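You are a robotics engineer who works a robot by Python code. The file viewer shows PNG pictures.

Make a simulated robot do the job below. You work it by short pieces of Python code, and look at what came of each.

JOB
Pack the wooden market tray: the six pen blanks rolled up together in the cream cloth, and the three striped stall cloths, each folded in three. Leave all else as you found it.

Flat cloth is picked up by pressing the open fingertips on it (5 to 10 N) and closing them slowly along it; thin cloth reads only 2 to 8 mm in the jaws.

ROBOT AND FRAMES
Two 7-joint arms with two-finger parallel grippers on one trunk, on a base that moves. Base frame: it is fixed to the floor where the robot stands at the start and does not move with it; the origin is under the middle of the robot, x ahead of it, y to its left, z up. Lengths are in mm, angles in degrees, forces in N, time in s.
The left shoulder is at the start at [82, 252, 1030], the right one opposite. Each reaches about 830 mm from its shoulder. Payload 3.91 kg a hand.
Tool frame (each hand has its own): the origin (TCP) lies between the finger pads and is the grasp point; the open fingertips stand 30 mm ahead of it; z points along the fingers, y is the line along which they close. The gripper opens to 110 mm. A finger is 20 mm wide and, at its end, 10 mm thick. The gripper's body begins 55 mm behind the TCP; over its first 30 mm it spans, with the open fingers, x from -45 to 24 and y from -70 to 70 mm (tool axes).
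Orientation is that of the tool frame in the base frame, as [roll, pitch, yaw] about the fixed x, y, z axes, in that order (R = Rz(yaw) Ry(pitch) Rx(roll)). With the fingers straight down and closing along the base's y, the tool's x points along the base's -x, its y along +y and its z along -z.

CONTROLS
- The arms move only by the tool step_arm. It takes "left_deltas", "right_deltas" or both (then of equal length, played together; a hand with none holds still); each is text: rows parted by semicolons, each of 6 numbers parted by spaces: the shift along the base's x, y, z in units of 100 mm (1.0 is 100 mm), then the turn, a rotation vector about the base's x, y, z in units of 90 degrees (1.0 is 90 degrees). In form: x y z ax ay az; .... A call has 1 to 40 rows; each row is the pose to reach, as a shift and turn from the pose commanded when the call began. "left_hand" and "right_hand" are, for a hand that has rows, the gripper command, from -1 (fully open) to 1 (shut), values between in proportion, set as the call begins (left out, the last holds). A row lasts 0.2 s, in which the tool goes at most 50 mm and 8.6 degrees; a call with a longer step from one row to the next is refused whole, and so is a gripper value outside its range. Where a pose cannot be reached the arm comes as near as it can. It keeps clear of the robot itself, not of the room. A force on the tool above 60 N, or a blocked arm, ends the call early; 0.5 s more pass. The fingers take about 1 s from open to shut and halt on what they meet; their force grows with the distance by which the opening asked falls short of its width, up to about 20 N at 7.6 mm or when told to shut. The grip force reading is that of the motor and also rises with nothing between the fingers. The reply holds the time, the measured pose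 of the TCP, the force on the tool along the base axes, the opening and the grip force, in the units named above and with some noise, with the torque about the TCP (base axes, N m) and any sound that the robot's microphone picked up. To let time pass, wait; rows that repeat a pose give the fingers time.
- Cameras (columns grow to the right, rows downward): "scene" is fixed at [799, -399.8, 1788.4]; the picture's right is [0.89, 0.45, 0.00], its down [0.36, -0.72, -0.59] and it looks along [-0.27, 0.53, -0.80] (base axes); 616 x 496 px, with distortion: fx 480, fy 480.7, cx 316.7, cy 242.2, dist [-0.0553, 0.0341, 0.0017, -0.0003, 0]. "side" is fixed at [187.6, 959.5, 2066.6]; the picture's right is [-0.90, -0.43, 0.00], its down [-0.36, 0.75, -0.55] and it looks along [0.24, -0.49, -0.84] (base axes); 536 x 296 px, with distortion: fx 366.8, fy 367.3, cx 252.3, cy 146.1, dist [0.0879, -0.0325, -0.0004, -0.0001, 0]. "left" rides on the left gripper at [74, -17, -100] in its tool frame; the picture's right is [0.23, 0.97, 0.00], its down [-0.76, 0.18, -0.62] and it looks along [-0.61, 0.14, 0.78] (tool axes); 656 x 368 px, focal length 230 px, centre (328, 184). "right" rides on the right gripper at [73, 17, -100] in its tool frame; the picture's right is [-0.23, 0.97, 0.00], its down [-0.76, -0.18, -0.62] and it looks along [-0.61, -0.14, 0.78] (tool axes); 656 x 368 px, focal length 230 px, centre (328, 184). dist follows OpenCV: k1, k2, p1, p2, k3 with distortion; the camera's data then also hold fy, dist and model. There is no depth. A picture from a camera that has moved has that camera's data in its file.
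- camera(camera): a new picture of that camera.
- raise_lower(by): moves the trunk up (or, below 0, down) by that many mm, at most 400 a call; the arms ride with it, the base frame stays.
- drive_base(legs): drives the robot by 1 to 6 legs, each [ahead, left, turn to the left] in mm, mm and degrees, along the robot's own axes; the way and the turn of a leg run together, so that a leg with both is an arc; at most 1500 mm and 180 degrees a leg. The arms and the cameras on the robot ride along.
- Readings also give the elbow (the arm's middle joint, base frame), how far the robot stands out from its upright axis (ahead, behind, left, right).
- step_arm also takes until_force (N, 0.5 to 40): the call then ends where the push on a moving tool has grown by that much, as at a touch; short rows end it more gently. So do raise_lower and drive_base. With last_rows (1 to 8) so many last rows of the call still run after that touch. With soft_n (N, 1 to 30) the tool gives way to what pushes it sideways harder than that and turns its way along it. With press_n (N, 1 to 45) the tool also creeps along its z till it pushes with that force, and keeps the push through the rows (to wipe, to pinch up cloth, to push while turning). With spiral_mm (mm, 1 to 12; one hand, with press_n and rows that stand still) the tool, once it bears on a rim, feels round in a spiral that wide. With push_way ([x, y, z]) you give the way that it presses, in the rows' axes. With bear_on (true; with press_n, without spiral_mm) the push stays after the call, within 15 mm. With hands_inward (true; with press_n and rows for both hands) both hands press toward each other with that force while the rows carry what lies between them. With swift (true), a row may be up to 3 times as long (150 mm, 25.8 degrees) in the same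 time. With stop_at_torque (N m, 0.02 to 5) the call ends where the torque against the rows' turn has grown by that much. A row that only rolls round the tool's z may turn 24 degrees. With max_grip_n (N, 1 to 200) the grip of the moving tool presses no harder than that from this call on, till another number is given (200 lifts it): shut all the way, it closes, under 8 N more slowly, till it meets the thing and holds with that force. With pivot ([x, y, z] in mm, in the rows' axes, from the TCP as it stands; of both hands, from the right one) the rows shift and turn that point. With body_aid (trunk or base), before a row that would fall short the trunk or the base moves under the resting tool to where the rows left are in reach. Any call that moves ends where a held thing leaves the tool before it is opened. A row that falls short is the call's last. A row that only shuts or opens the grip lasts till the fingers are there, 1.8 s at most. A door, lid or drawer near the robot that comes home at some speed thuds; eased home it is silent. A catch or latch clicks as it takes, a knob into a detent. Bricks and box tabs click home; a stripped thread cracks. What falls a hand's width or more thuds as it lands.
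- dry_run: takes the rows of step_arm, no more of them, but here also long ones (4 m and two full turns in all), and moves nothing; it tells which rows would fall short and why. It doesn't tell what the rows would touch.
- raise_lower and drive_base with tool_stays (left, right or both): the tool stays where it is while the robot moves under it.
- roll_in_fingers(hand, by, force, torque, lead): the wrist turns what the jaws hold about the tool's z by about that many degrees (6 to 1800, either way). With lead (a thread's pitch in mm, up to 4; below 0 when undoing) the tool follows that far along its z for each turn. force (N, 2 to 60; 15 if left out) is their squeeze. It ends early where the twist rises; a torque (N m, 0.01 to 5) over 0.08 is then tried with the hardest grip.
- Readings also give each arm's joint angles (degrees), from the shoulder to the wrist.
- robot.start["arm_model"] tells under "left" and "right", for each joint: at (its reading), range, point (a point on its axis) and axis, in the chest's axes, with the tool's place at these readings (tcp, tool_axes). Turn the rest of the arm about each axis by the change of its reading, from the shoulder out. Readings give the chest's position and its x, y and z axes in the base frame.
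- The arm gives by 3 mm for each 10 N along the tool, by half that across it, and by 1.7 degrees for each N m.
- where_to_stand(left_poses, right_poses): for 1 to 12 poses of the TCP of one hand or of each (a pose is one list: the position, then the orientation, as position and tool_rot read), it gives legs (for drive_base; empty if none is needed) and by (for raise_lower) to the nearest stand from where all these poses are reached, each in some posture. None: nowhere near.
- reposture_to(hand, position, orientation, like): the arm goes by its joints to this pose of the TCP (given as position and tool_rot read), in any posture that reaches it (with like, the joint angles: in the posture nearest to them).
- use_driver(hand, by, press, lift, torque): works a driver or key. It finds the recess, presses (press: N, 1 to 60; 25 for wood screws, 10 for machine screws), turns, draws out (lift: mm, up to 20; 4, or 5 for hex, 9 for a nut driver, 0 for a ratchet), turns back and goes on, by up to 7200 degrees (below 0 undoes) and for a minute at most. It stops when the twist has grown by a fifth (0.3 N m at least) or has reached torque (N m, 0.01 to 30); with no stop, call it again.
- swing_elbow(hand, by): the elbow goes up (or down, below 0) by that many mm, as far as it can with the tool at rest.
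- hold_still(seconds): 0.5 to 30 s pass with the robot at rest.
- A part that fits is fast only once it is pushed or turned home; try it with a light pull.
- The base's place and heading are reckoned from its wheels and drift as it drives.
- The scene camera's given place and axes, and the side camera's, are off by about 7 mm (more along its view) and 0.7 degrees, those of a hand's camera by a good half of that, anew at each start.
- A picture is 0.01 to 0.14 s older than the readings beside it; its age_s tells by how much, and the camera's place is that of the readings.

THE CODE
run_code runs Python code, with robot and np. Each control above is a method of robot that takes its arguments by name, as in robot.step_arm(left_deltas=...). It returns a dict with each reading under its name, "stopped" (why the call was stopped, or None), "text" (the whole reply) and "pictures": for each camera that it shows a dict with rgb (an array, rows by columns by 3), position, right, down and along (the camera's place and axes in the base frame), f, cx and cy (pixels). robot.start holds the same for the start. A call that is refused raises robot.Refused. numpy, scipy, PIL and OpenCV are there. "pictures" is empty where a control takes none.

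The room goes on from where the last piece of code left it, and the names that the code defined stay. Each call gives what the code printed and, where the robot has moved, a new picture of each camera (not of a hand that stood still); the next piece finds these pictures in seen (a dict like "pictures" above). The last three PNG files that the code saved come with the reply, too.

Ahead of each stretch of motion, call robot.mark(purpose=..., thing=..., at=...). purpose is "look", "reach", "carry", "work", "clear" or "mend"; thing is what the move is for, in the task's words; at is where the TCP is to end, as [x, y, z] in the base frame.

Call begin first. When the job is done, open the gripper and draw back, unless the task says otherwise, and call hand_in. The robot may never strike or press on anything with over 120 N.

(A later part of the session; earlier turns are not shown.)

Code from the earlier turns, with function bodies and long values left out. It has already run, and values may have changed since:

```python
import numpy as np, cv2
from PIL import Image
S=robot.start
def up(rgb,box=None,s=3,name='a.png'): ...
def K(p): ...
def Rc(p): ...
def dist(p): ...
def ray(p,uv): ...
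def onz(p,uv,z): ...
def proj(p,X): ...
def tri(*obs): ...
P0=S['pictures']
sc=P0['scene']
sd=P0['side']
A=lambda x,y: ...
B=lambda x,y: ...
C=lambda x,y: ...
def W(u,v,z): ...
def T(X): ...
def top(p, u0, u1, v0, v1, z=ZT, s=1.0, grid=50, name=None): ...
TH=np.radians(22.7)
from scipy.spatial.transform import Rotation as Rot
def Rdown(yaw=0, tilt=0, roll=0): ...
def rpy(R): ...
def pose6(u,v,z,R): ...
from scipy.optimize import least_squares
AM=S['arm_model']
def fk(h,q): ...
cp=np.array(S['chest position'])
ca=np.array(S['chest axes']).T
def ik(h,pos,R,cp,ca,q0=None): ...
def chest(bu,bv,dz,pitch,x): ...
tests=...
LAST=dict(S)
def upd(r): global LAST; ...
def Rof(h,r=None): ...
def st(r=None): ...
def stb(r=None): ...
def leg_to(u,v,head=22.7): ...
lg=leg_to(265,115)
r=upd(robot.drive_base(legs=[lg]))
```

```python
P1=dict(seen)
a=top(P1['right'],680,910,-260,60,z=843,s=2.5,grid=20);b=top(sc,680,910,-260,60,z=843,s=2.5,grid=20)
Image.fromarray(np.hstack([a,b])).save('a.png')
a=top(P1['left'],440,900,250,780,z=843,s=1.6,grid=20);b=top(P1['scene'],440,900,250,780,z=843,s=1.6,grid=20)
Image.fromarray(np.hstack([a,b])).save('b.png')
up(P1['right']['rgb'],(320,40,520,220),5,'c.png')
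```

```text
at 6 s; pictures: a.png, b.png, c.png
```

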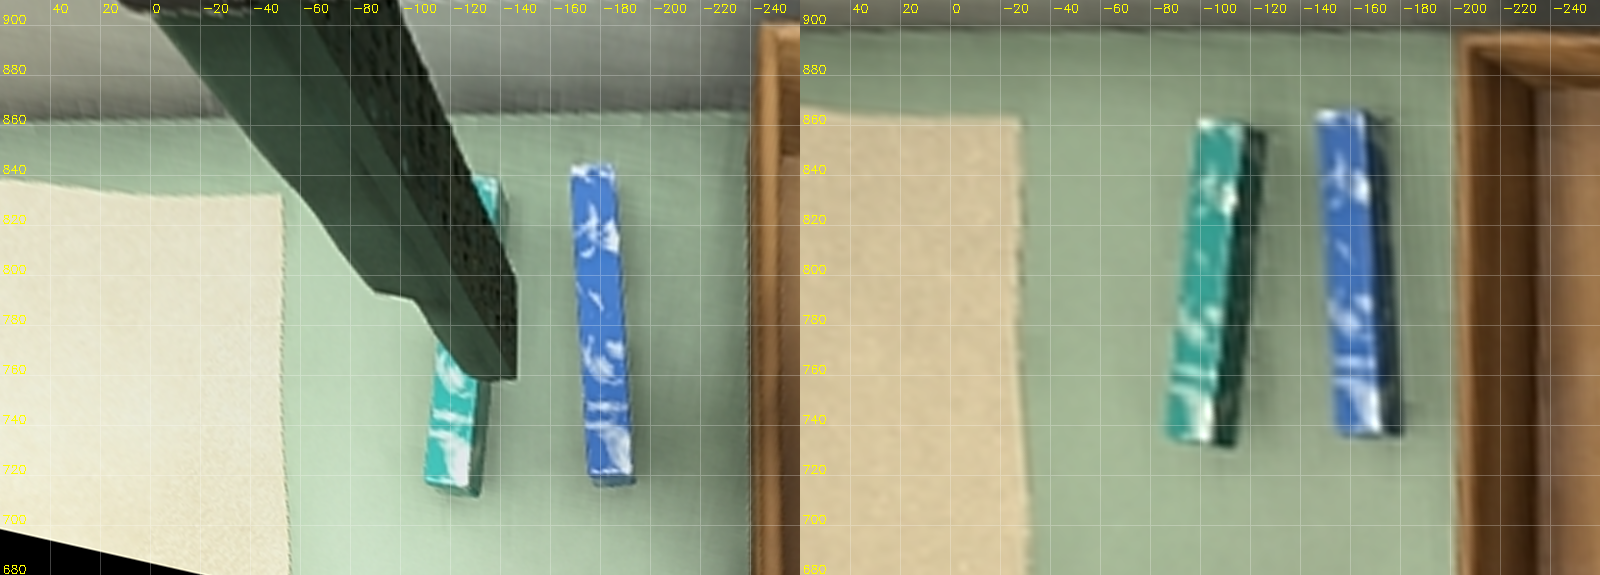

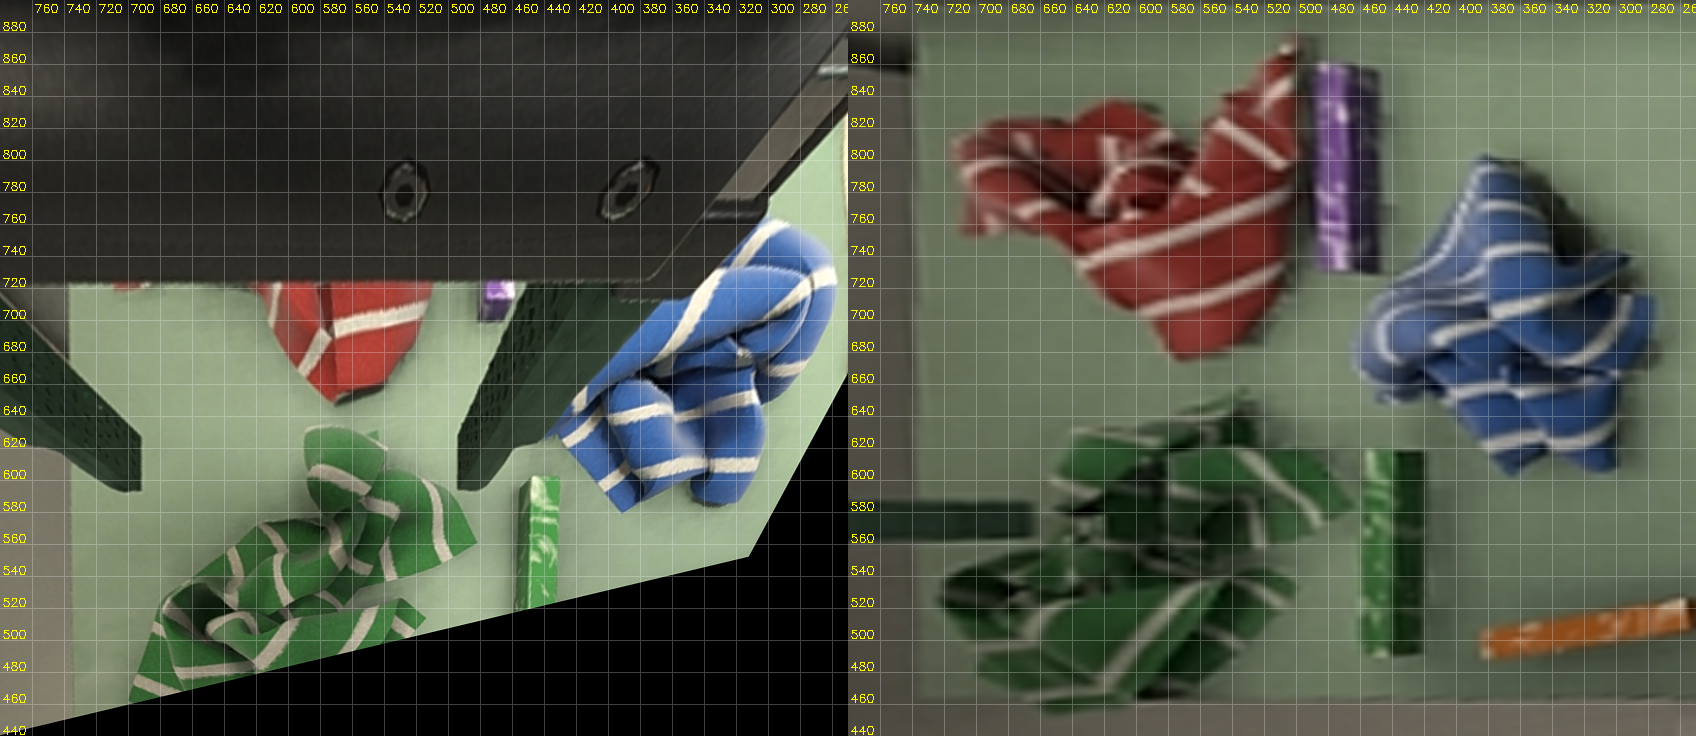

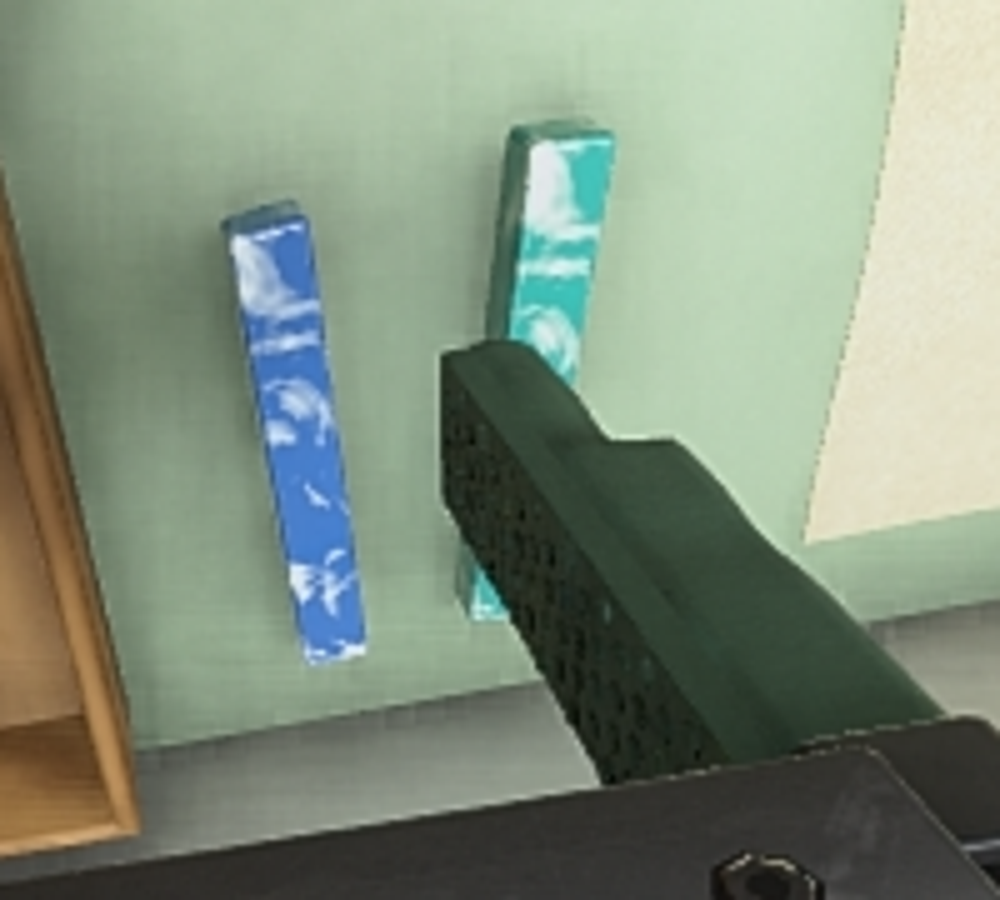

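```python
def crop(p,c,hw=20,s=8,lab='',marks=None):
    rgb=p['rgb'] if isinstance(p,dict) else p
    x0=int(round(c[0]))-hw;y0=int(round(c[1]))-hw
    M=np.array([[1/s,0,x0],[0,1/s,y0]],float)
    im=cv2.warpAffine(rgb,M,(2*hw*s,2*hw*s),flags=cv2.INTER_CUBIC|cv2.WARP_INVERSE_MAP)
    ov=im.copy()
    for x in range(x0,x0+2*hw):
        if x%10==0: cv2.line(ov,((x-x0)*s,0),((x-x0)*s,im.shape[0]),(255,255,255),1)
    for y in range(y0,y0+2*hw):
        if y%10==0: cv2.line(ov,(0,(y-y0)*s),(im.shape[1],(y-y0)*s),(255,255,255),1)
    im=cv2.addWeighted(im,.7,ov,.3,0)
    for x in range(x0,x0+2*hw):
        if x%10==0: cv2.putText(im,str(x),((x-x0)*s+1,10),0,.35,(255,255,0),1)
    for y in range(y0,y0+2*hw):
        if y%10==0: cv2.putText(im,str(y),(1,(y-y0)*s-1),0,.35,(255,255,0),1)
    cv2.putText(im,lab,(30,im.shape[0]-6),0,.5,(255,0,255),1)
    if marks is not None:
        for m in np.array(marks).reshape(-1,2): cv2.drawMarker(im,(int(round((m[0]-x0)*s)),int(round((m[1]-y0)*s))),(255,0,0),cv2.MARKER_CROSS,9,1)
    return im
def sheet(ims,n,name):
    while len(ims)%n: ims.append(np.zeros_like(ims[0]))
    Image.fromarray(np.vstack([np.hstack(ims[i:i+n]) for i in range(0,len(ims),n)])).save(name)
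def tips(h,r,gap=None):
    g=(r[h+'_finger_gap'] if gap is None else gap)/2;R=Rof(h,r);p=np.array(r[h+'_position'])
    return np.array([p+R@np.array([x,y,30]) for y in(-g,g) for x in(10,-10)])
R1=dict(LAST)
ims=[]
for h in('left','right'):
    m=proj(P1[h],tips(h,R1));print(h,m.round(1))
    ims+=[crop(P1[h],m[:2].mean(0),25,7,h,m),crop(P1[h],m[2:].mean(0),25,7,h,m)]
for cam,P,R,h in[('scene',P0,S,'left'),('scene',P0,S,'right'),('side',P0,S,'left'),('side',P0,S,'right'),('scene',P1,R1,'left'),('scene',P1,R1,'right'),('side',P1,R1,'right')]:
    m=proj(P[cam],tips(h,R));print(cam,h,m.round(1))
    ims.append(crop(P[cam],m.mean(0),25,7,cam+h,m))
sheet(ims,4,'a.png')
```

```text
left [[243.2 118.8]
 [243.1 148. ]
 [415.4 155.2]
 [402.6 178.9]]
right [[241.8 153.8]
 [254.7 177.6]
 [414.3 116.7]
 [414.4 146.1]]
scene left [[284.3 142.5]
 [291.  144.8]
 [303.8 118. ]
 [310.4 120.1]]
scene right [[110.3 463.8]
 [120.3 470. ]
 [153.6 401.6]
 [163.2 407. ]]
side left [[294.4 194.4]
 [288.9 192.1]
 [281.9 222.6]
 [276.1 220. ]]
side right [[334.3  26.8]
 [329.9  25.5]
 [325.9  42.6]
 [321.5  41.2]]
scene left [[338.9  84.9]
 [345.7  85.2]
 [340.3  63.4]
 [346.8  63.6]]
scene right [[397.1 336.7]
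 [408.1 337.3]
 [395.2 285.2]
 [405.5 285.7]]
side right [[227.1  64.7]
 [222.3  64.5]
 [225.   84.9]
 [220.   84.8]]
at 6 s; pictures: a.png
```

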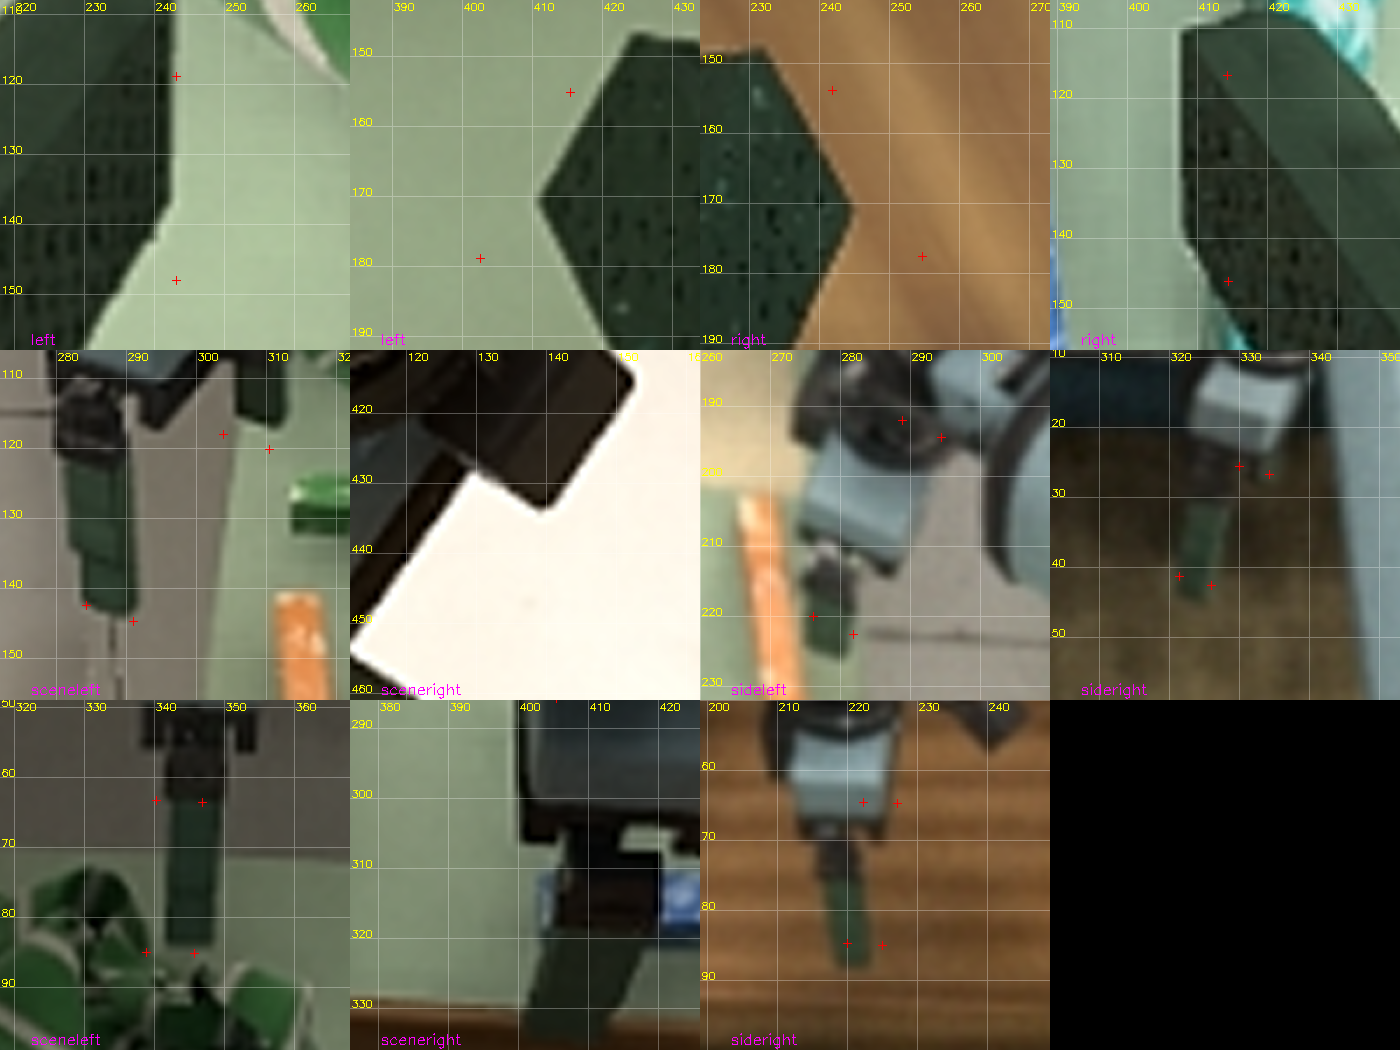

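```python
ims=[]
for p,c,l in[(P0['left'],(85,160),'L0 crNR'),(P0['left'],(280,138),'L0 crNL/orR'),(P0['left'],(395,115),'L0 orL'),(P0['left'],(465,100),'L0 green near'),
 (P0['left'],(50,172),'L0 pinkL'),(P0['right'],(590,100),'R0 tray'),(P0['right'],(630,110),'R0 tray'),(P0['right'],(630,205),'R0 blue'),
 (P1['left'],(185,95),'L1 green far'),(P1['left'],(225,185),'L1 purple'),(P1['left'],(240,110),'L1 tip'),(P1['left'],(235,75),'L1 green corner'),
 (P1['right'],(375,90),'R1 blue near'),(P1['right'],(390,165),'R1 blue far'),(P1['right'],(430,70),'R1 teal near'),(P1['right'],(482,145),'R1 crFR')]:
    ims.append(crop(p,c,22,8,l))
sheet(ims,4,'a.png')
ims=[]
for p,c,l in[(sc,(302,260),'crNR pinkL'),(sc,(312,178),'crNL orR'),(sc,(318,135),'orL grnear'),(sc,(360,125),'grfar'),
 (sc,(398,125),'purple near'),(sc,(438,125),'purple far'),(sc,(446,190),'crFL'),(sc,(455,265),'crFR'),
 (sc,(404,302),'teal blue near'),(sc,(458,306),'teal blue far'),(sc,(296,318),'pinkR tray'),(sc,(476,338),'tray')]:
    ims.append(crop(p,c,20,9,l))
sheet(ims,4,'b.png')
ims=[]
sd1=P1['side']
for p,c,l in[(sd1,(275,140),'crNR pinkL'),(sd1,(272,202),'crNL orR'),(sd,(272,248),'orL grnear'),(sd,(236,256),'grfar'),
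 (sd,(200,262),'purple near'),(sd,(164,262),'purple far'),(sd,(174,196),'crFL'),(sd,(184,140),'crFR'),
 (sd,(218,116),'teal blue near'),(sd,(189,110),'teal blue far'),(sd,(274,105),'pinkR tray'),(sd,(275,50),'tray')]:
    ims.append(crop(p,c,20,9,l))
sheet(ims,4,'c.png')
```

```text
at 6 s; pictures: a.png, b.png, c.png
```

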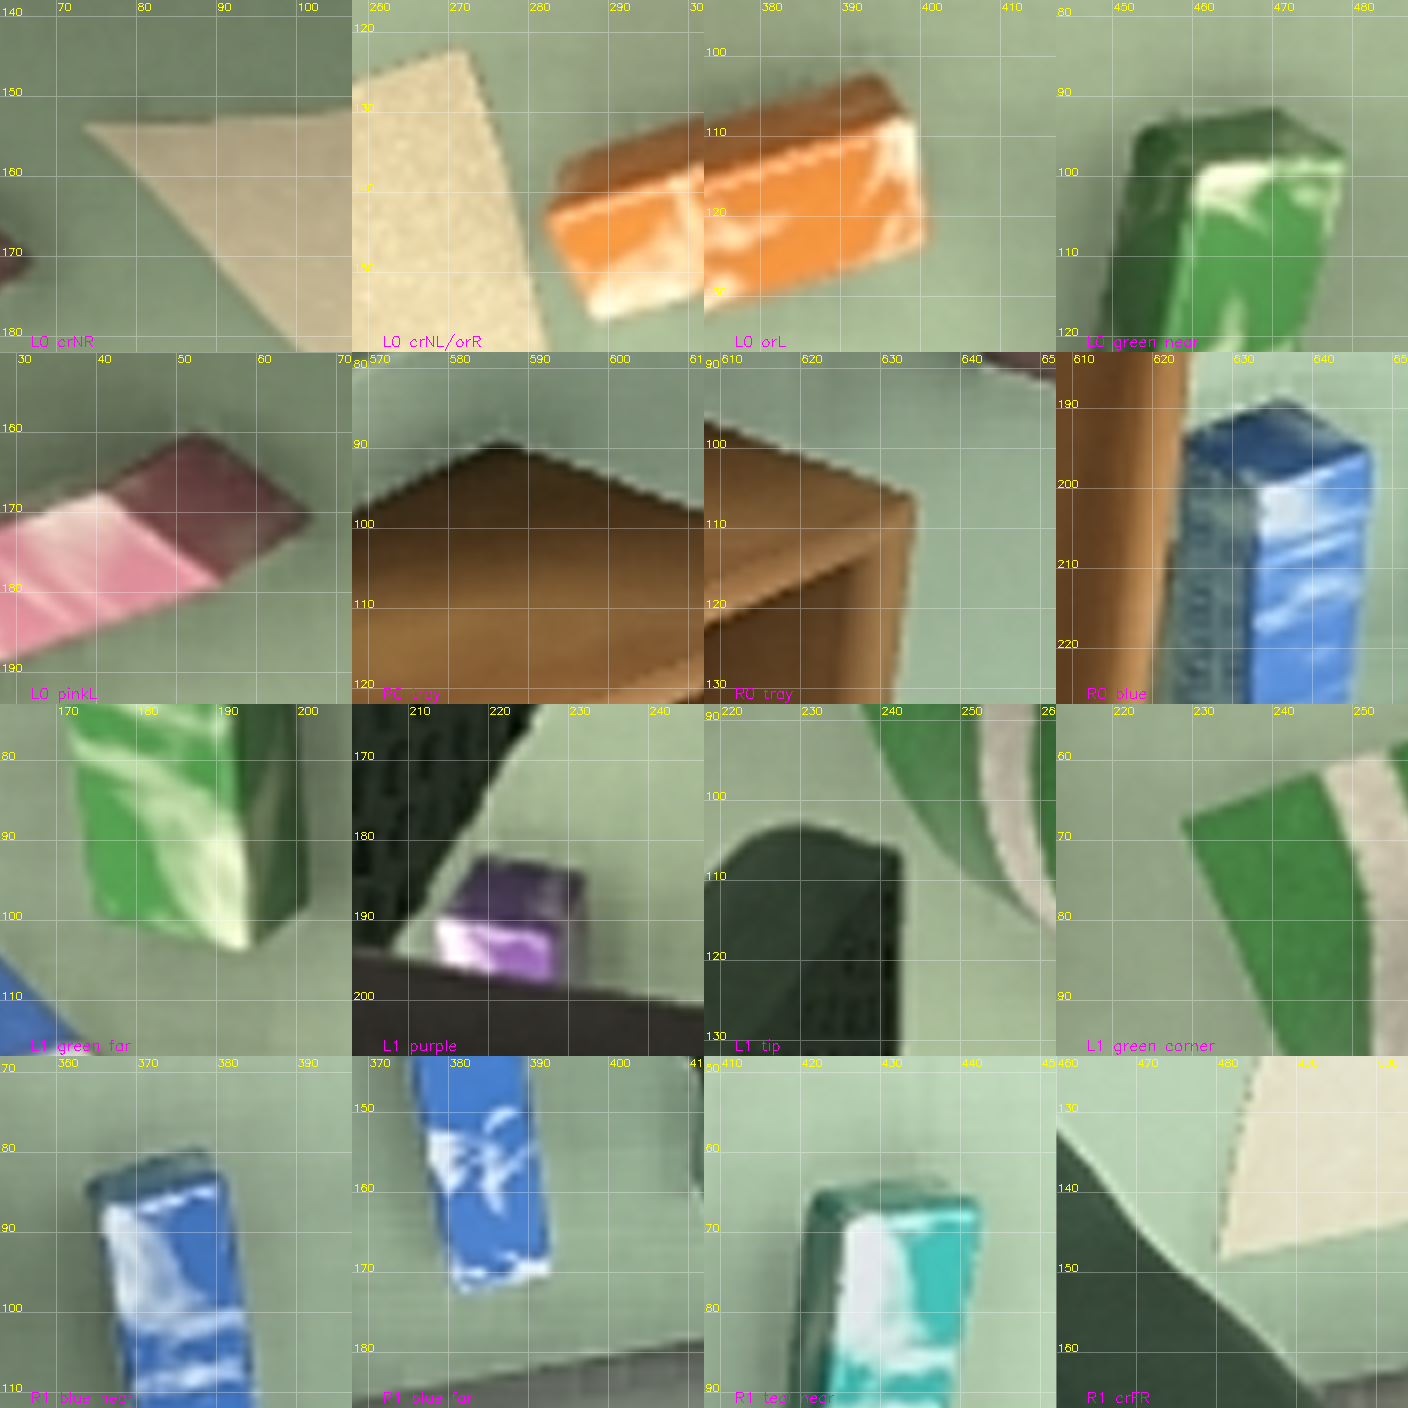

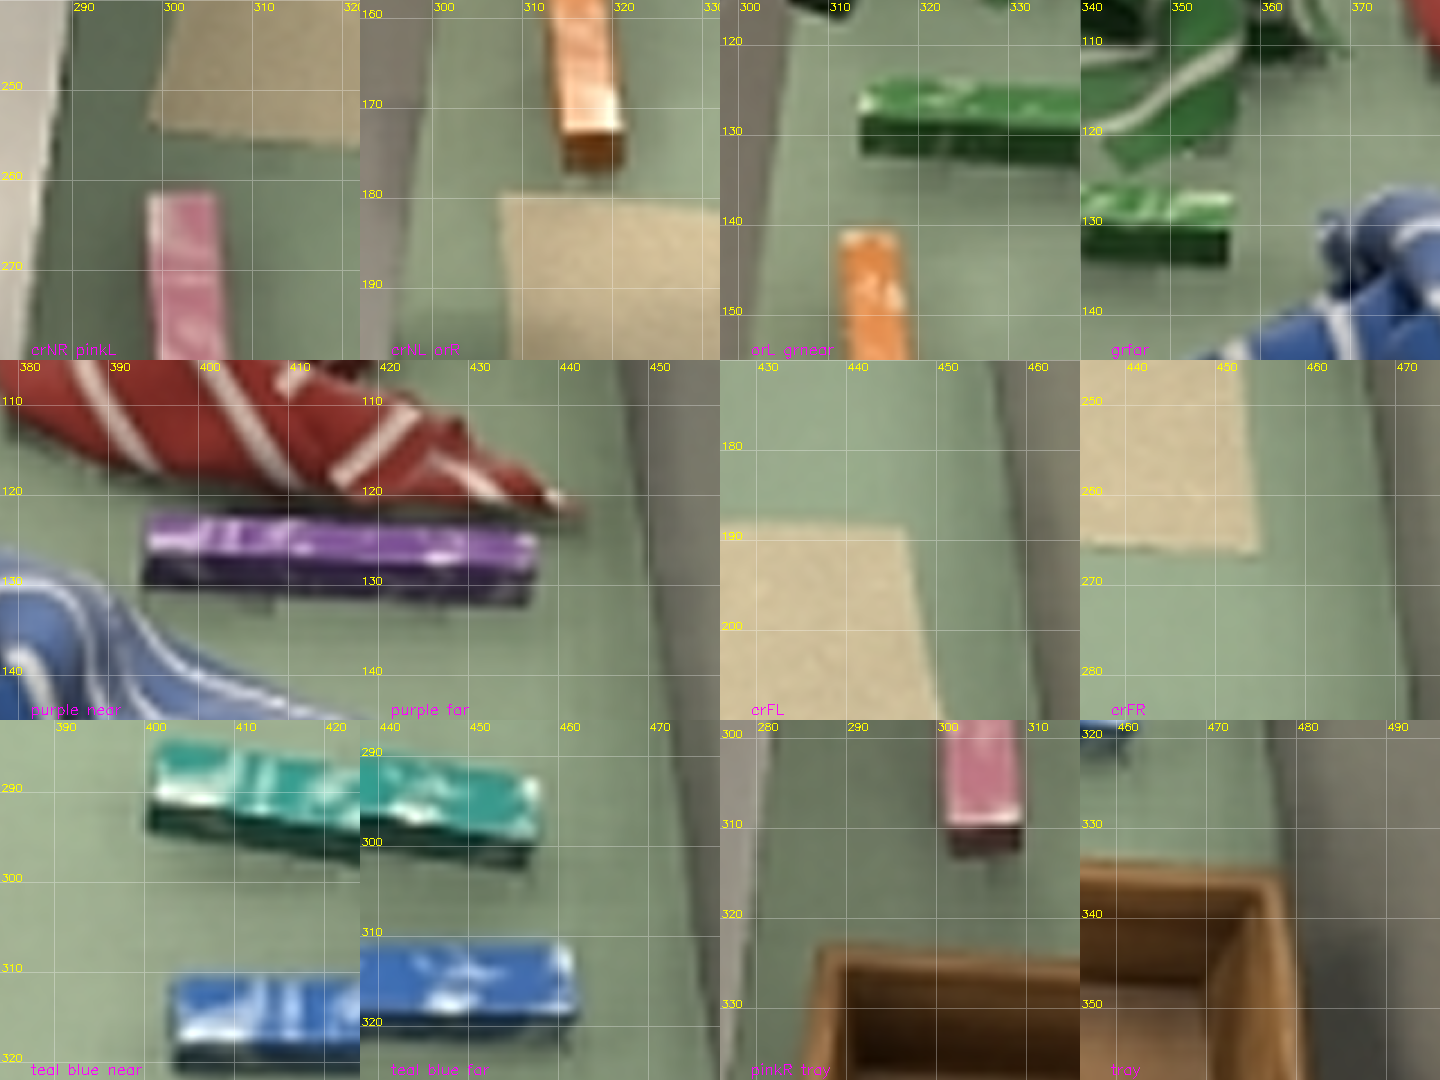

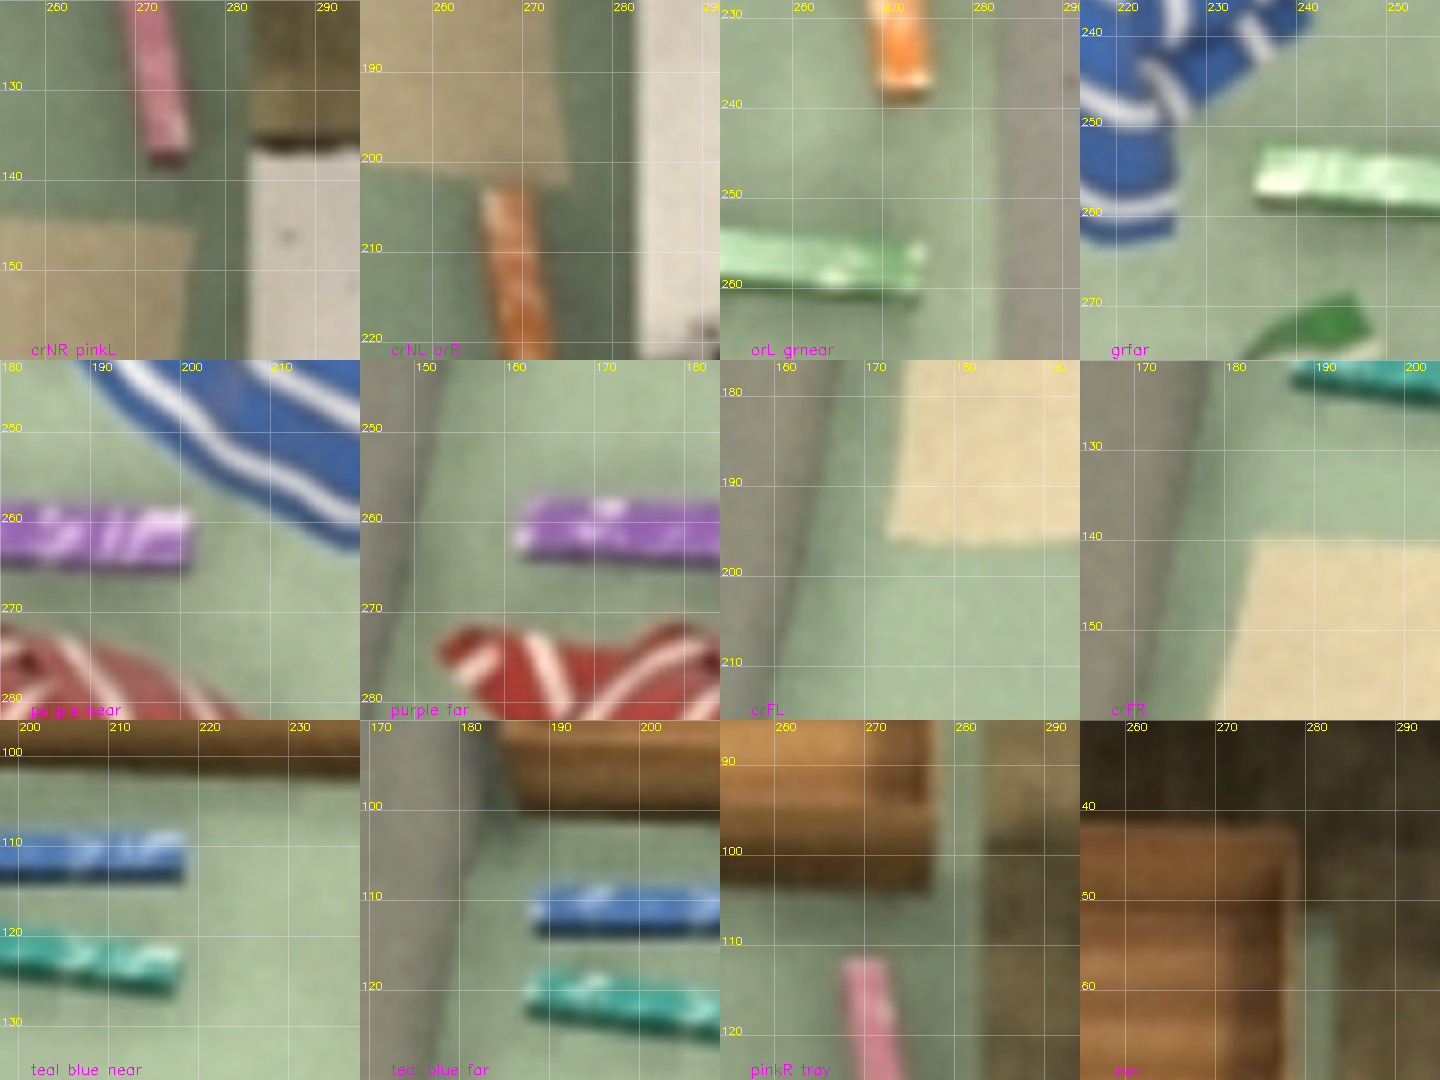

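```python
BL0={'pink':(509,-103,98),'orange':(506,318,98),'green':(553,455,0),'purple':(797,485,2),'teal':(798,-101,-6),'blue':(801,-160,3)}
PT0={'crNR':(488,-8),'crNL':(488,245),'crFL':(867,235),'crFR':(866,-16),'trNL':(486,-226),'trFL':(882,-225),'trNR':(486,-547)}
OB=[]
def ob(c,*items):
    for it in items: OB.append((c,)+it)
ob('sc',('crNR',0,(298.3,254.3)),('crNL',0,(307.3,179.4)),('crFL',0,(446.5,188.5)),('crFR',0,(455,266.5)),('trNL',1,(287.2,323)),('trFL',1,(478,335)),('trNR',1,B(73,1015)),
 ('pink',(1,1,1),(298.2,261.6)),('pink',(1,-1,1),(306,261.3)),('pink',(-1,1,1),(301.2,309.6)),('pink',(-1,-1,1),(309.4,309.3)),('pink',(-1,1,0),(301.4,313.4)),
 ('orange',(1,1,1),(311.2,140.7)),('orange',(1,-1,1),(317.6,140.7)),('orange',(-1,1,1),(314.4,172.6)),('orange',(-1,-1,1),(321.2,172.5)),('orange',(-1,1,0),(314.6,177.2)),
 ('green',(-1,-1,1),(313.4,127.7)),('green',(-1,-1,0),(313.7,132.1)),('green',(1,-1,1),(357.2,129.8)),('green',(1,-1,0),(356.5,134.6)),
 ('purple',(-1,1,1),(394.3,122)),('purple',(-1,-1,1),(394.3,126.6)),('purple',(-1,-1,0),(393.7,130.2)),('purple',(1,-1,1),(437.6,128.4)),('purple',(1,1,1),(437.4,124.2)),
 ('teal',(-1,1,1),(401.6,284.3)),('teal',(-1,-1,1),(401.3,291.1)),('teal',(1,1,1),(457.9,292.2)),('teal',(1,-1,1),(457.7,299.2)),
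 ('blue',(-1,1,1),(403.2,310.4)),('blue',(-1,-1,1),(403.8,317.6)),('blue',(1,1,1),(460.4,310.9)),('blue',(1,-1,1),(461.2,318.6)),
 ('L0',(0,-64,30),(287.6,143.8)),('L1',(0,-64,30),(345,84.2)),('R1',(0,-64,30),(406,334.5)))
ob('sd',('crNR',0,(276.7,145.5)),('crNL',0,(275.6,202.7)),('crFL',0,(172.4,196.2)),('crFR',0,(183.4,139.6)),('trNL',1,(277.8,94.5)),('trNL',0,(277.4,104.6)),('trNR',1,(279.3,42)),('trFL',1,C(222,287)),
 ('pink',(-1,-1,1),(267.6,111.5)),('pink',(-1,1,1),(272.2,111.3)),('pink',(1,-1,1),(271.3,137)),('pink',(1,1,1),(276,136.7)),
 ('orange',(-1,-1,1),(265.3,202.7)),('orange',(-1,1,1),(270.7,202.3)),('orange',(1,-1,1),(269.5,238)),('orange',(1,1,1),(275.4,237.6)),
 ('green',(1,-1,1),(236,252.2)),('green',(1,1,1),(235.2,257.7)),('green',(-1,-1,1),(275,254.7)),('green',(-1,1,1),(274.5,260)),
 ('purple',(-1,-1,1),(201.2,258.6)),('purple',(-1,1,1),(201,264)),('purple',(1,-1,1),(162.5,257)),('purple',(1,1,1),(161,263)),
 ('blue',(-1,-1,1),(218.5,108.3)),('blue',(-1,1,1),(218.3,112.3)),('blue',(1,-1,1),(188.3,108.3)),('blue',(1,1,1),(187.7,112.3)),
 ('teal',(-1,-1,1),(218,121.2)),('teal',(-1,1,1),(217.5,125)),('teal',(1,-1,1),(188.2,117.6)),('teal',(1,1,1),(187.3,121.6)),
 ('L0',(0,64,30),(278.2,225.3)),('R0',(0,64,30),(323.5,44.7)),('R1',(0,64,30),(221,88.3)))
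ob('L0',('crNR',0,(73.3,153.4)),('crNL',0,(272.3,122)),('orange',(-1,1,1),(282,142.7)),('orange',(-1,-1,1),(288,156.5)),('orange',(1,1,1),(399,107.4)),('orange',(1,-1,1),(401,123.7)),('orange',(1,1,0),(395,102)),('orange',(-1,1,0),(284,136)),
 ('green',(-1,-1,1),(460.5,98.5)),('green',(-1,1,1),(479.2,97.5)),('green',(-1,-1,0),(453,94)),('green',(-1,1,0),(470.7,91.4)),
 ('pink',(1,1,1),(40.7,167.4)),('pink',(1,-1,1),(55.7,179)),('pink',(1,1,0),(52.7,159.7)),('pink',(1,-1,0),(67,170.7)),
 ('L0',(10,-55,30),(242.6,106.5)),('L0',(-10,-55,30),(242.6,136.5)),('L0',(10,55,30),(424,146.7)),('L0',(-10,55,30),(410.8,170.8)))
ob('R0',('trNL',0,(586.7,89)),('trNL',1,(634.7,106)),('blue',(-1,-1,1),(633,199.7)),('blue',(-1,1,1),(647.6,195.3)),('blue',(-1,1,0),(636.5,188.7)),
 ('R0',(10,-55,30),(232.3,148)),('R0',(-10,-55,30),(244.8,170.5)),('R0',(10,55,30),(407.4,110.5)),('R0',(-10,55,30),(407.6,139)))
ob('L1',('green',(1,-1,1),(174.8,99.6)),('green',(1,1,1),(194,104)),('green',(1,1,0),(201.6,98.4)),('purple',(-1,-1,1),(213.5,190)),('purple',(-1,1,1),(228,191.6)),('purple',(-1,-1,0),(218.7,181.7)),('purple',(-1,1,0),(232.2,184)))
ob('R1',('blue',(-1,-1,1),(365.8,86.8)),('blue',(-1,1,1),(380.8,83.5)),('blue',(-1,-1,0),(363.5,84.3)),('blue',(-1,1,0),(378.8,79.6)),('blue',(1,-1,1),(380.5,172.6)),('blue',(1,1,1),(392.8,170.4)),
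 ('teal',(-1,-1,1),(425.7,68)),('teal',(-1,1,1),(442.7,66.6)),('teal',(-1,-1,0),(421.7,65.2)),('crFR',0,(480.4,148.7)))
# parameter table: name -> (init, prior sigma)
PAR={'zt':([824],[50]),'dim':([127,19,60],[10,3,10]),'sc':([0]*6,[5,5,8,.5,.5,.5]),'sd':([0]*6,[5,5,8,.5,.5,.5]),'left':([0]*6,[3,3,5,.3,.3,.3]),'right':([0]*6,[3,3,5,.3,.3,.3]),'dr':([0]*3,[20,20,2]),'tipz':([0],[1.])}
for k in('L0','R0','L1','R1'): PAR['e'+k]=([0]*6,[2,2,2,.2,.2,.2])
for k,v in BL0.items(): PAR[k]=(list(v),[100]*3)
for k,v in PT0.items(): PAR[k]=(list(v),[100]*2)
x0=np.concatenate([v[0] for v in PAR.values()]).astype(float);sg=np.concatenate([v[1] for v in PAR.values()])
def unpack(x):
    d={};i=0
    for k,v in PAR.items(): d[k]=x[i:i+len(v[0])];i+=len(v[0])
    return d
def adj(p,e):
    q=dict(p);R=Rc(p);q['position']=np.array(p['position'])+R.T@e[:3];R2=Rot.from_rotvec(np.radians(e[3:])).as_matrix()@R
    q['right'],q['down'],q['along']=R2;return q
def xf(p,R,t):
    q=dict(p);q['position']=R@p['position']+t
    for k in('right','down','along'): q[k]=R@p[k]
    return q
HP={'L0':('left',S,P0),'R0':('right',S,P0),'L1':('left',R1,P1),'R1':('right',R1,P1)}
def drift(dr):
    R=Rot.from_euler('z',dr[2],degrees=True).as_matrix();c=W(265,115,0);return R,c-R@c+W(dr[0],dr[1],0)
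def res(x,show=False):
    d=unpack(x);cams={'sc':adj(sc,d['sc']),'sd':adj(sd,d['sd'])};hp={}
    for k,(h,r,P) in HP.items():
        e=d['e'+k];p=np.array(r[h+'_position']);Re=Rot.from_rotvec(np.radians(e[3:])).as_matrix();R,t=Re,p-Re@p+e[:3]
        if k[1]=='1': Rd,td=drift(d['dr']);R,t=Rd@R,Rd@t+td
        cams[k]=xf(adj(P[h],d[h]),R,t);hp[k]=(R@p+t,R@Rof(h,r))
    out=[];L,w,th=d['dim'];zt=d['zt'][0]
    for c,n,a,uv in OB:
        if n in BL0:
            u,v,y=d[n];y=np.radians(y);X=W(u+a[0]*L/2*np.cos(y)-a[1]*w/2*np.sin(y),v+a[0]*L/2*np.sin(y)+a[1]*w/2*np.cos(y),zt+a[2]*w)
        elif n in PT0: X=W(*d[n],zt+a*th+(1.5 if n[0]=='c' else 0))
        else: X=hp[n][0]+hp[n][1]@(np.array(a)+[0,0,d['tipz'][0]])
        e=proj(cams[c],X)[0]-0.5-uv;out+=list(e/(0.5 if n not in hp else 0.8))
        if show and np.abs(e).max()>1: print(c,n,a,e.round(1))
    return np.r_[out,(x-x0)/sg]
sol=least_squares(res,x0,x_scale=sg);D=unpack(sol.x);res(sol.x,True)
sdv=unpack(np.sqrt(np.diag(np.linalg.inv(sol.jac.T@sol.jac))))
for k in D: print(k,D[k].round(2),sdv[k].round(1))
```

```text
L0 green (-1, -1, 1) [0. 1.]
L0 pink (1, 1, 0) [ 1.  -0.1]
L0 L0 (-10, -55, 30) [0.1 1.5]
L0 L0 (10, 55, 30) [ 0.3 -1.1]
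R0 R0 (-10, -55, 30) [1.2 1.5]
R0 R0 (10, 55, 30) [-0.7 -1.4]
R1 blue (-1, -1, 0) [ 0.4 -1.1]
zt [818.6] [1.7]
dim [129.31  17.7   58.69] [0.5 0.2 0.7]
sc [ 0.07 -1.37 -8.71  0.48  0.22 -0.05] [3.3 2.9 3.6 0.1 0.1 0.2]
sd [-0.98 -2.37  0.67 -0.08  0.05  0.12] [3.9 3.8 3.8 0.2 0.2 0.2]
left [-2.83  3.87  7.75 -0.07 -0.01 -0.1 ] [0.6 0.9 0.9 0.2 0.2 0.2]
right [ 3.76  2.47  2.37  0.41 -0.45 -0.13] [0.6 0.8 1.  0.2 0.2 0.2]
dr [ 5.41  4.92 -0.19] [2.3 2.8 0.2]
tipz [0.3] [0.9]
eL0 [-0.65 -0.19 -1.87  0.16  0.11 -0.01] [1.7 1.7 1.3 0.2 0.2 0.2]
eR0 [ 0.25  0.53  1.21  0.05 -0.1  -0.05] [1.7 1.7 1.6 0.2 0.2 0.2]
eL1 [-0.31 -2.28 -1.35 -0.01  0.01 -0.13] [1.8 1.8 1.5 0.2 0.2 0.2]
eR1 [ 0.34  2.35  1.28  0.19  0.01 -0.09] [1.8 1.8 1.4 0.2 0.2 0.2]
pink [ 507.3  -111.98   98.36] [1.7 1.7 0.4]
orange [504.1  311.25  98.53] [1.8 1.7 0.2]
green [552.07 440.84  -1.22] [1.9 1.9 0.5]
purple [7.9400e+02 4.6769e+02 9.0000e-02] [2.3 2.3 0.5]
teal [ 797.15 -109.43   -5.4 ] [2.1 2.  0.5]
blue [ 801.23 -167.93    3.22] [2.1 2.  0.3]
crNR [484.79 -15.64] [1.7 1.8]
crNL [485.58 238.01] [1.8 1.7]
crFL [868.84 230.49] [2.4 2.5]
crFR [867.36 -24.19] [2.3 2.3]
trNL [ 484.7  -232.54] [1.7 1.7]
trFL [ 883.57 -231.43] [2.5 2.4]
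trNR [ 486.44 -558.  ] [2.3 2.4]
at 6 s; pictures: none, as the robot has not moved
```

```python
from scipy.spatial.transform import Slerp
from scipy.ndimage import gaussian_filter1d
ZT=818.6
DR=[drift(D['dr'])]      # told -> true
EH={'left':D['eL1'][:3].copy(),'right':D['eR1'][:3].copy()}
def true_p(h,p): R,t=DR[0];return R@(np.array(p)+EH[h])+t
def told_p(h,X): R,t=DR[0];return R.T@(np.array(X)-t)-EH[h]
def cam(n,P=None):
    p=(P or seen)[n]
    if n=='scene': return adj(p,D['sc'])
    if n=='side': return adj(p,D['sd'])
    R,t=DR[0];return xf(adj(p,D[n]),R,R@EH[n]+t)
CMD={}
def sync(*hs):
    for h in hs or('left','right'): CMD[h]=(np.array(LAST[h+'_position'],float),Rof(h))
sync()
def here(h): return T(true_p(h,LAST[h+'_position']))
def cmdT(h): return T(true_p(h,CMD[h][0]))
def cmdR(h): return DR[0][0]@CMD[h][1]
def gapcmd(g): return float(np.clip(1-2*g/110,-1,1))
def dense(h,wps,start=None,rnd=12):
    # wps: list of (uvz, R or None) in true table coords -> dense told path
    p0,R0=start or CMD[h];ps=[p0];Rs=[R0]
    for w in wps:
        ps.append(told_p(h,W(*w[0])));Rs.append(DR[0][0].T@w[1] if w[1] is not None else Rs[-1])
    return ps,Rs
def rows_for(h,wps,step=40,ang=8,n=None,rnd=10,ease=True):
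    ps,Rs=dense(h,wps)
    seg=[max(np.linalg.norm(ps[i+1]-ps[i])/step,np.degrees(Rot.from_matrix(Rs[i+1]@Rs[i].T).magnitude())/ang,1e-3) for i in range(len(ps)-1)]
    s=np.r_[0,np.cumsum(seg)];tot=s[-1];M=600;ss=np.linspace(0,tot,M)
    P=np.array([np.interp(ss,s,np.array(ps)[:,k]) for k in range(3)]).T
    if rnd and len(ps)>2:
        sig=min(rnd/step/tot*M,M/8);pad=int(4*sig)+1;pad=min(pad,M-1)
        Pe=np.vstack([2*P[0]-P[pad:0:-1],P,2*P[-1]-P[-2:-pad-2:-1]]);P=gaussian_filter1d(Pe,sig,axis=0)[pad:-pad]
    nmin=max(1,int(np.ceil(tot+(1 if ease and tot>2 else 0))));n=max(n or 0,nmin)
    w=np.ones(n)
    if ease and n>3: w[0]=.55;w[-1]=.45
    f=np.cumsum(w)/w.sum()
    sl=Slerp(s,Rot.from_matrix(np.array(Rs)))
    return [(np.array([np.interp(x*tot,ss,P[:,k]) for k in range(3)]),sl(min(x*tot,s[-1])).as_matrix()) for x in f]
def txt(h,rows):
    p0,R0=CMD[h]
    return '; '.join(' '.join('%.5f'%x for x in np.r_[(p-p0)/100,Rot.from_matrix(R@R0.T).as_rotvec()/(np.pi/2)]) for p,R in rows)
def go(L=None,R=None,gl=None,gr=None,step=40,ang=8,n=None,hold=0,dry=False,rnd=10,ease=True,quiet=False,**kw):
    wp={h:w for h,w in(('left',L),('right',R)) if w is not None}
    mk=lambda h,n:(rows_for(h,wp[h],step,ang,n,rnd,ease) if len(wp[h]) else [CMD[h]]*(n or 1))
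    N=max(len(mk(h,n)) for h in wp);rows={h:mk(h,N) for h in wp}
    for h in rows: rows[h]=rows[h]+[rows[h][-1]]*hold
    a={h+'_deltas':txt(h,rows[h]) for h in rows}
    if dry:
        r=robot.dry_run(**a);print('dry',N,r['text']);return r
    if gl is not None: a['left_hand']=gapcmd(gl)
    if gr is not None: a['right_hand']=gapcmd(gr)
    r=upd(robot.step_arm(**a,**kw))
    for h in rows:
        if r['stopped'] or 'press_n' in kw or 'soft_n' in kw or np.linalg.norm(np.array(r[h+'_position'])-rows[h][-1][0])>8: sync(h)
        else: CMD[h]=rows[h][-1]
    if not quiet: st2(list(rows))
    return r
def st2(hs=('left','right')):
    r=LAST;print('t',r['time_s'],'stopped',r.get('stopped'),[l for l in r['text'].split('\n') if not any(l.startswith(k) for k in('left_','right_','time_s','trunk','robot x','stands','chest'))])
    for h in hs:
        print(' ',h,here(h).round(1),'F',T(r[h+'_wrist_force']).round(1),'gap',r[h+'_finger_gap'],'gf',r[h+'_grasp_force'],'q',np.round(r[h+'_joint angles']).astype(int))
def mark(purpose,thing,h,uvz): robot.mark(purpose=purpose,thing=thing,at=[float(x) for x in told_p(h,W(*uvz))])
st2()
zg=ZT+40
go(L=[((552,441,zg+60),Rdown(-1)),((552,441,zg),None),((552,441,950),None),((604,107,900),Rdown(-90)),((604,107,zg),None),((504,311,900),Rdown(-81)),((504,311,zg),None)],dry=True,step=50)
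go(R=[((560,-150,960),Rdown(70)),((507,-112,zg+60),Rdown(98)),((507,-112,zg),None),((507,-112,900),None),((623,107,900),Rdown(90)),((623,107,zg),None)],dry=True,step=50)
```

```text
t 6.0 stopped None []
  left [573.8 578.8 968.5] F [0.1 0.3 0.2] gap 110.0 gf 0.1 q [ 44  98 -46 125  86 -71  31]
  right [ 715.5 -227.3 1016.6] F [ 0.3 -0.4 -0.1] gap 110.0 gf 0.0 q [-32 133  26 108 112 -56  38]
dry 25 every row is in reach
dry 22 right hand would fall short: row 12, 13, 18, 19, 20, 21, 22 (row 12: joint 4 at its end (1 is at the shoulder); short by 18.0 mm and 6.0 degrees; another posture of the arm reaches the last pose; with body_aid the robot looks for a place from which the rows are in reach)
at 6 s; pictures: scene, side
```

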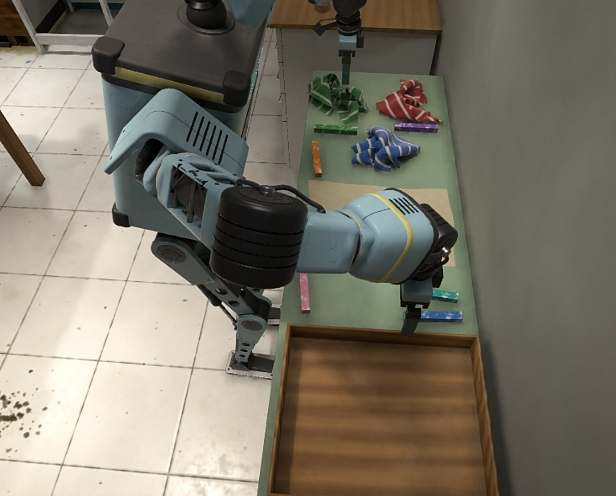

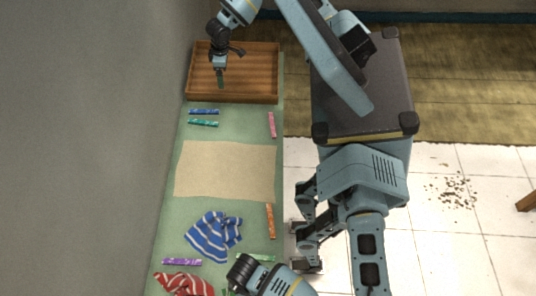

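```python
mark('reach','pink pen blank','right',(507,-112,915))
r=upd(robot.swing_elbow(hand='right',by=-200));st();sync('right')
go(R=[((560,-150,960),Rdown(70)),((507,-112,zg+60),Rdown(98)),((507,-112,zg),None),((507,-112,900),None),((623,107,900),Rdown(90)),((623,107,zg),None),((623,107,920),None),((799,-139,920),Rdown(0)),((799,-139,zg),None)],dry=True,step=50)
```

```text
t 7.8 stopped None
  left [567.8 576.6 970.3] rot [ 179.9    0.3 -156.9] F [0.  0.1 0.1] gap 110.0 gf 0.0 q [ 42  98 -45 125  86 -71  31] elb [ 302.  698. 1260.]
  right [ 709.9 -233.2 1015.2] rot [-179.7   -0.3 -156.8] F [ 0.  -0.2  0.1] gap 110.0 gf 0.1 q [-63 117  72 107  93 -81  43] elb [ 470. -420. 1252.]
dry 35 right hand would fall short: row 11, 12, 13, 17, 18, 19, 20, 21, 22, 23, 24, 25, 26, 27, 28, 29, 34, 35 (row 11: joint 4 at its end (1 is at the shoulder); short by 7.0 mm and 2.0 degrees; another posture of the arm reaches the last pose; with body_aid the robot looks for a place from which the rows are in reach)
at 8 s; pictures: scene, side
```

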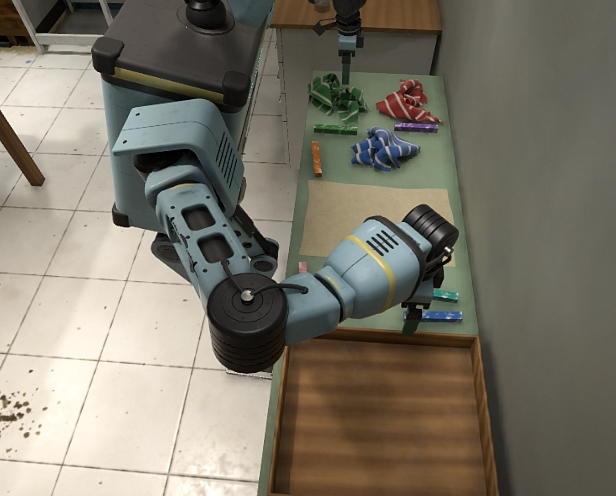

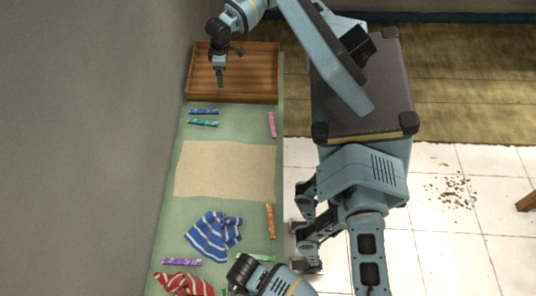

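```python
def chest_now(): return np.array(LAST['chest position']),np.array(LAST['chest axes']).T
c=chest_now()
tgt=told_p('right',W(507,-112,930));Rt=DR[0][0].T@Rdown(98)
for like in([45,60,-60,135,55,-90,0],[20,75,-30,140,60,-80,0]):
    q,e=ik('right',tgt,Rt,*c,q0=like);print(q.round(0),e)
q0=np.array(LAST['right_joint angles'])
for f in np.linspace(0,1,9):
    p,Rr,P=fk('right',q0+(q-q0)*f);print(T(c[1]@p+c[0]).round(0),T(c[1]@Rr[:,2]).round(2),T(c[1]@P[3]+c[0]).round(0))
```

```text
[ 111.   55. -126.  142.   70.  -69.   -9.] 27.929980992359454
[  34.   48.  -40.  142.   56. -113.  -31.] 27.94184817877324
[ 710. -233. 1016.] [-0.01 -0.   -1.  ] [ 471. -420. 1252.]
[ 669. -310. 1017.] [-0.04 -0.15 -0.99] [ 420. -444. 1264.]
[ 619. -360. 1006.] [-0.09 -0.21 -0.97] [ 370. -461. 1255.]
[ 571. -377.  982.] [-0.15 -0.21 -0.96] [ 329. -470. 1226.]
[ 536. -362.  951.] [-0.2  -0.17 -0.97] [ 302. -468. 1183.]
[ 517. -319.  922.] [-0.21 -0.12 -0.97] [ 295. -458. 1132.]
[ 514. -257.  904.] [-0.19 -0.07 -0.98] [ 309. -438. 1081.]
[ 518. -186.  903.] [-0.14 -0.03 -0.99] [ 343. -409. 1038.]
[ 523. -116.  918.] [-0.05 -0.   -1.  ] [ 392. -373. 1010.]
at 8 s; pictures: none, as the robot has not moved
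```

```python
tgt=told_p('right',W(590,-125,985));Rt=DR[0][0].T@Rdown(98)
q,e=ik('right',tgt,Rt,*c,q0=[35,60,-40,135,70,-100,-20]);print(q.round(0),e)
for f in np.linspace(0,1,6):
    p,Rr,P=fk('right',q0+(q-q0)*f);print(T(c[1]@p+c[0]).round(0),T(c[1]@Rr[:,2]).round(2),T(c[1]@P[3]+c[0]).round(0))
if e<1:
    r=upd(robot.reposture_to(hand='right',position=[float(x) for x in tgt],orientation=[float(x) for x in rpy(Rt)],like=[float(x) for x in q]));st();sync('right')
    go(R=[((507,-112,zg+18),Rdown(98)),((507,-112,zg),None),((507,-112,zg+15),None),((560,-40,910),None),((623,107,900),Rdown(90)),((623,107,zg),None),((623,107,920),None),((799,-139,920),Rdown(0)),((799,-139,zg),None)],dry=True,step=50)
```

```text
[  62.   56.  -53.  136.   74. -105.  -28.] 0.010312972034492234
[ 710. -233. 1016.] [-0.01 -0.   -1.  ] [ 471. -420. 1252.]
[ 655. -336. 1035.] [-0.03 -0.16 -0.99] [ 393. -453. 1274.]
[ 595. -366. 1014.] [-0.08 -0.13 -0.99] [ 332. -469. 1238.]
[ 570. -319.  976.] [-0.1  -0.02 -0.99] [ 321. -466. 1170.]
[ 577. -225.  963.] [-0.09  0.05 -1.  ] [ 368. -442. 1111.]
[ 584. -131.  984.] [ 0.  0. -1.] [ 455. -402. 1100.]
t 13.2 stopped None
  left [567.7 576.6 970.2] rot [ 179.9    0.3 -156.9] F [ 0.2 -0.1  0.1] gap 110.0 gf 0.0 q [ 42  98 -45 125  86 -71  31] elb [ 302.  700. 1261.]
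  right [ 584.2 -130.8  984.1] rot [-1.798e+02 -1.000e-01 -5.890e+01] F [ 0.  -0.4  0.3] gap 110.0 gf 0.2 q [  62   56  -52  136   73 -106  -28] elb [ 454. -401. 1100.]
dry 25 every row is in reach
at 13 s; pictures: scene, right, side
```

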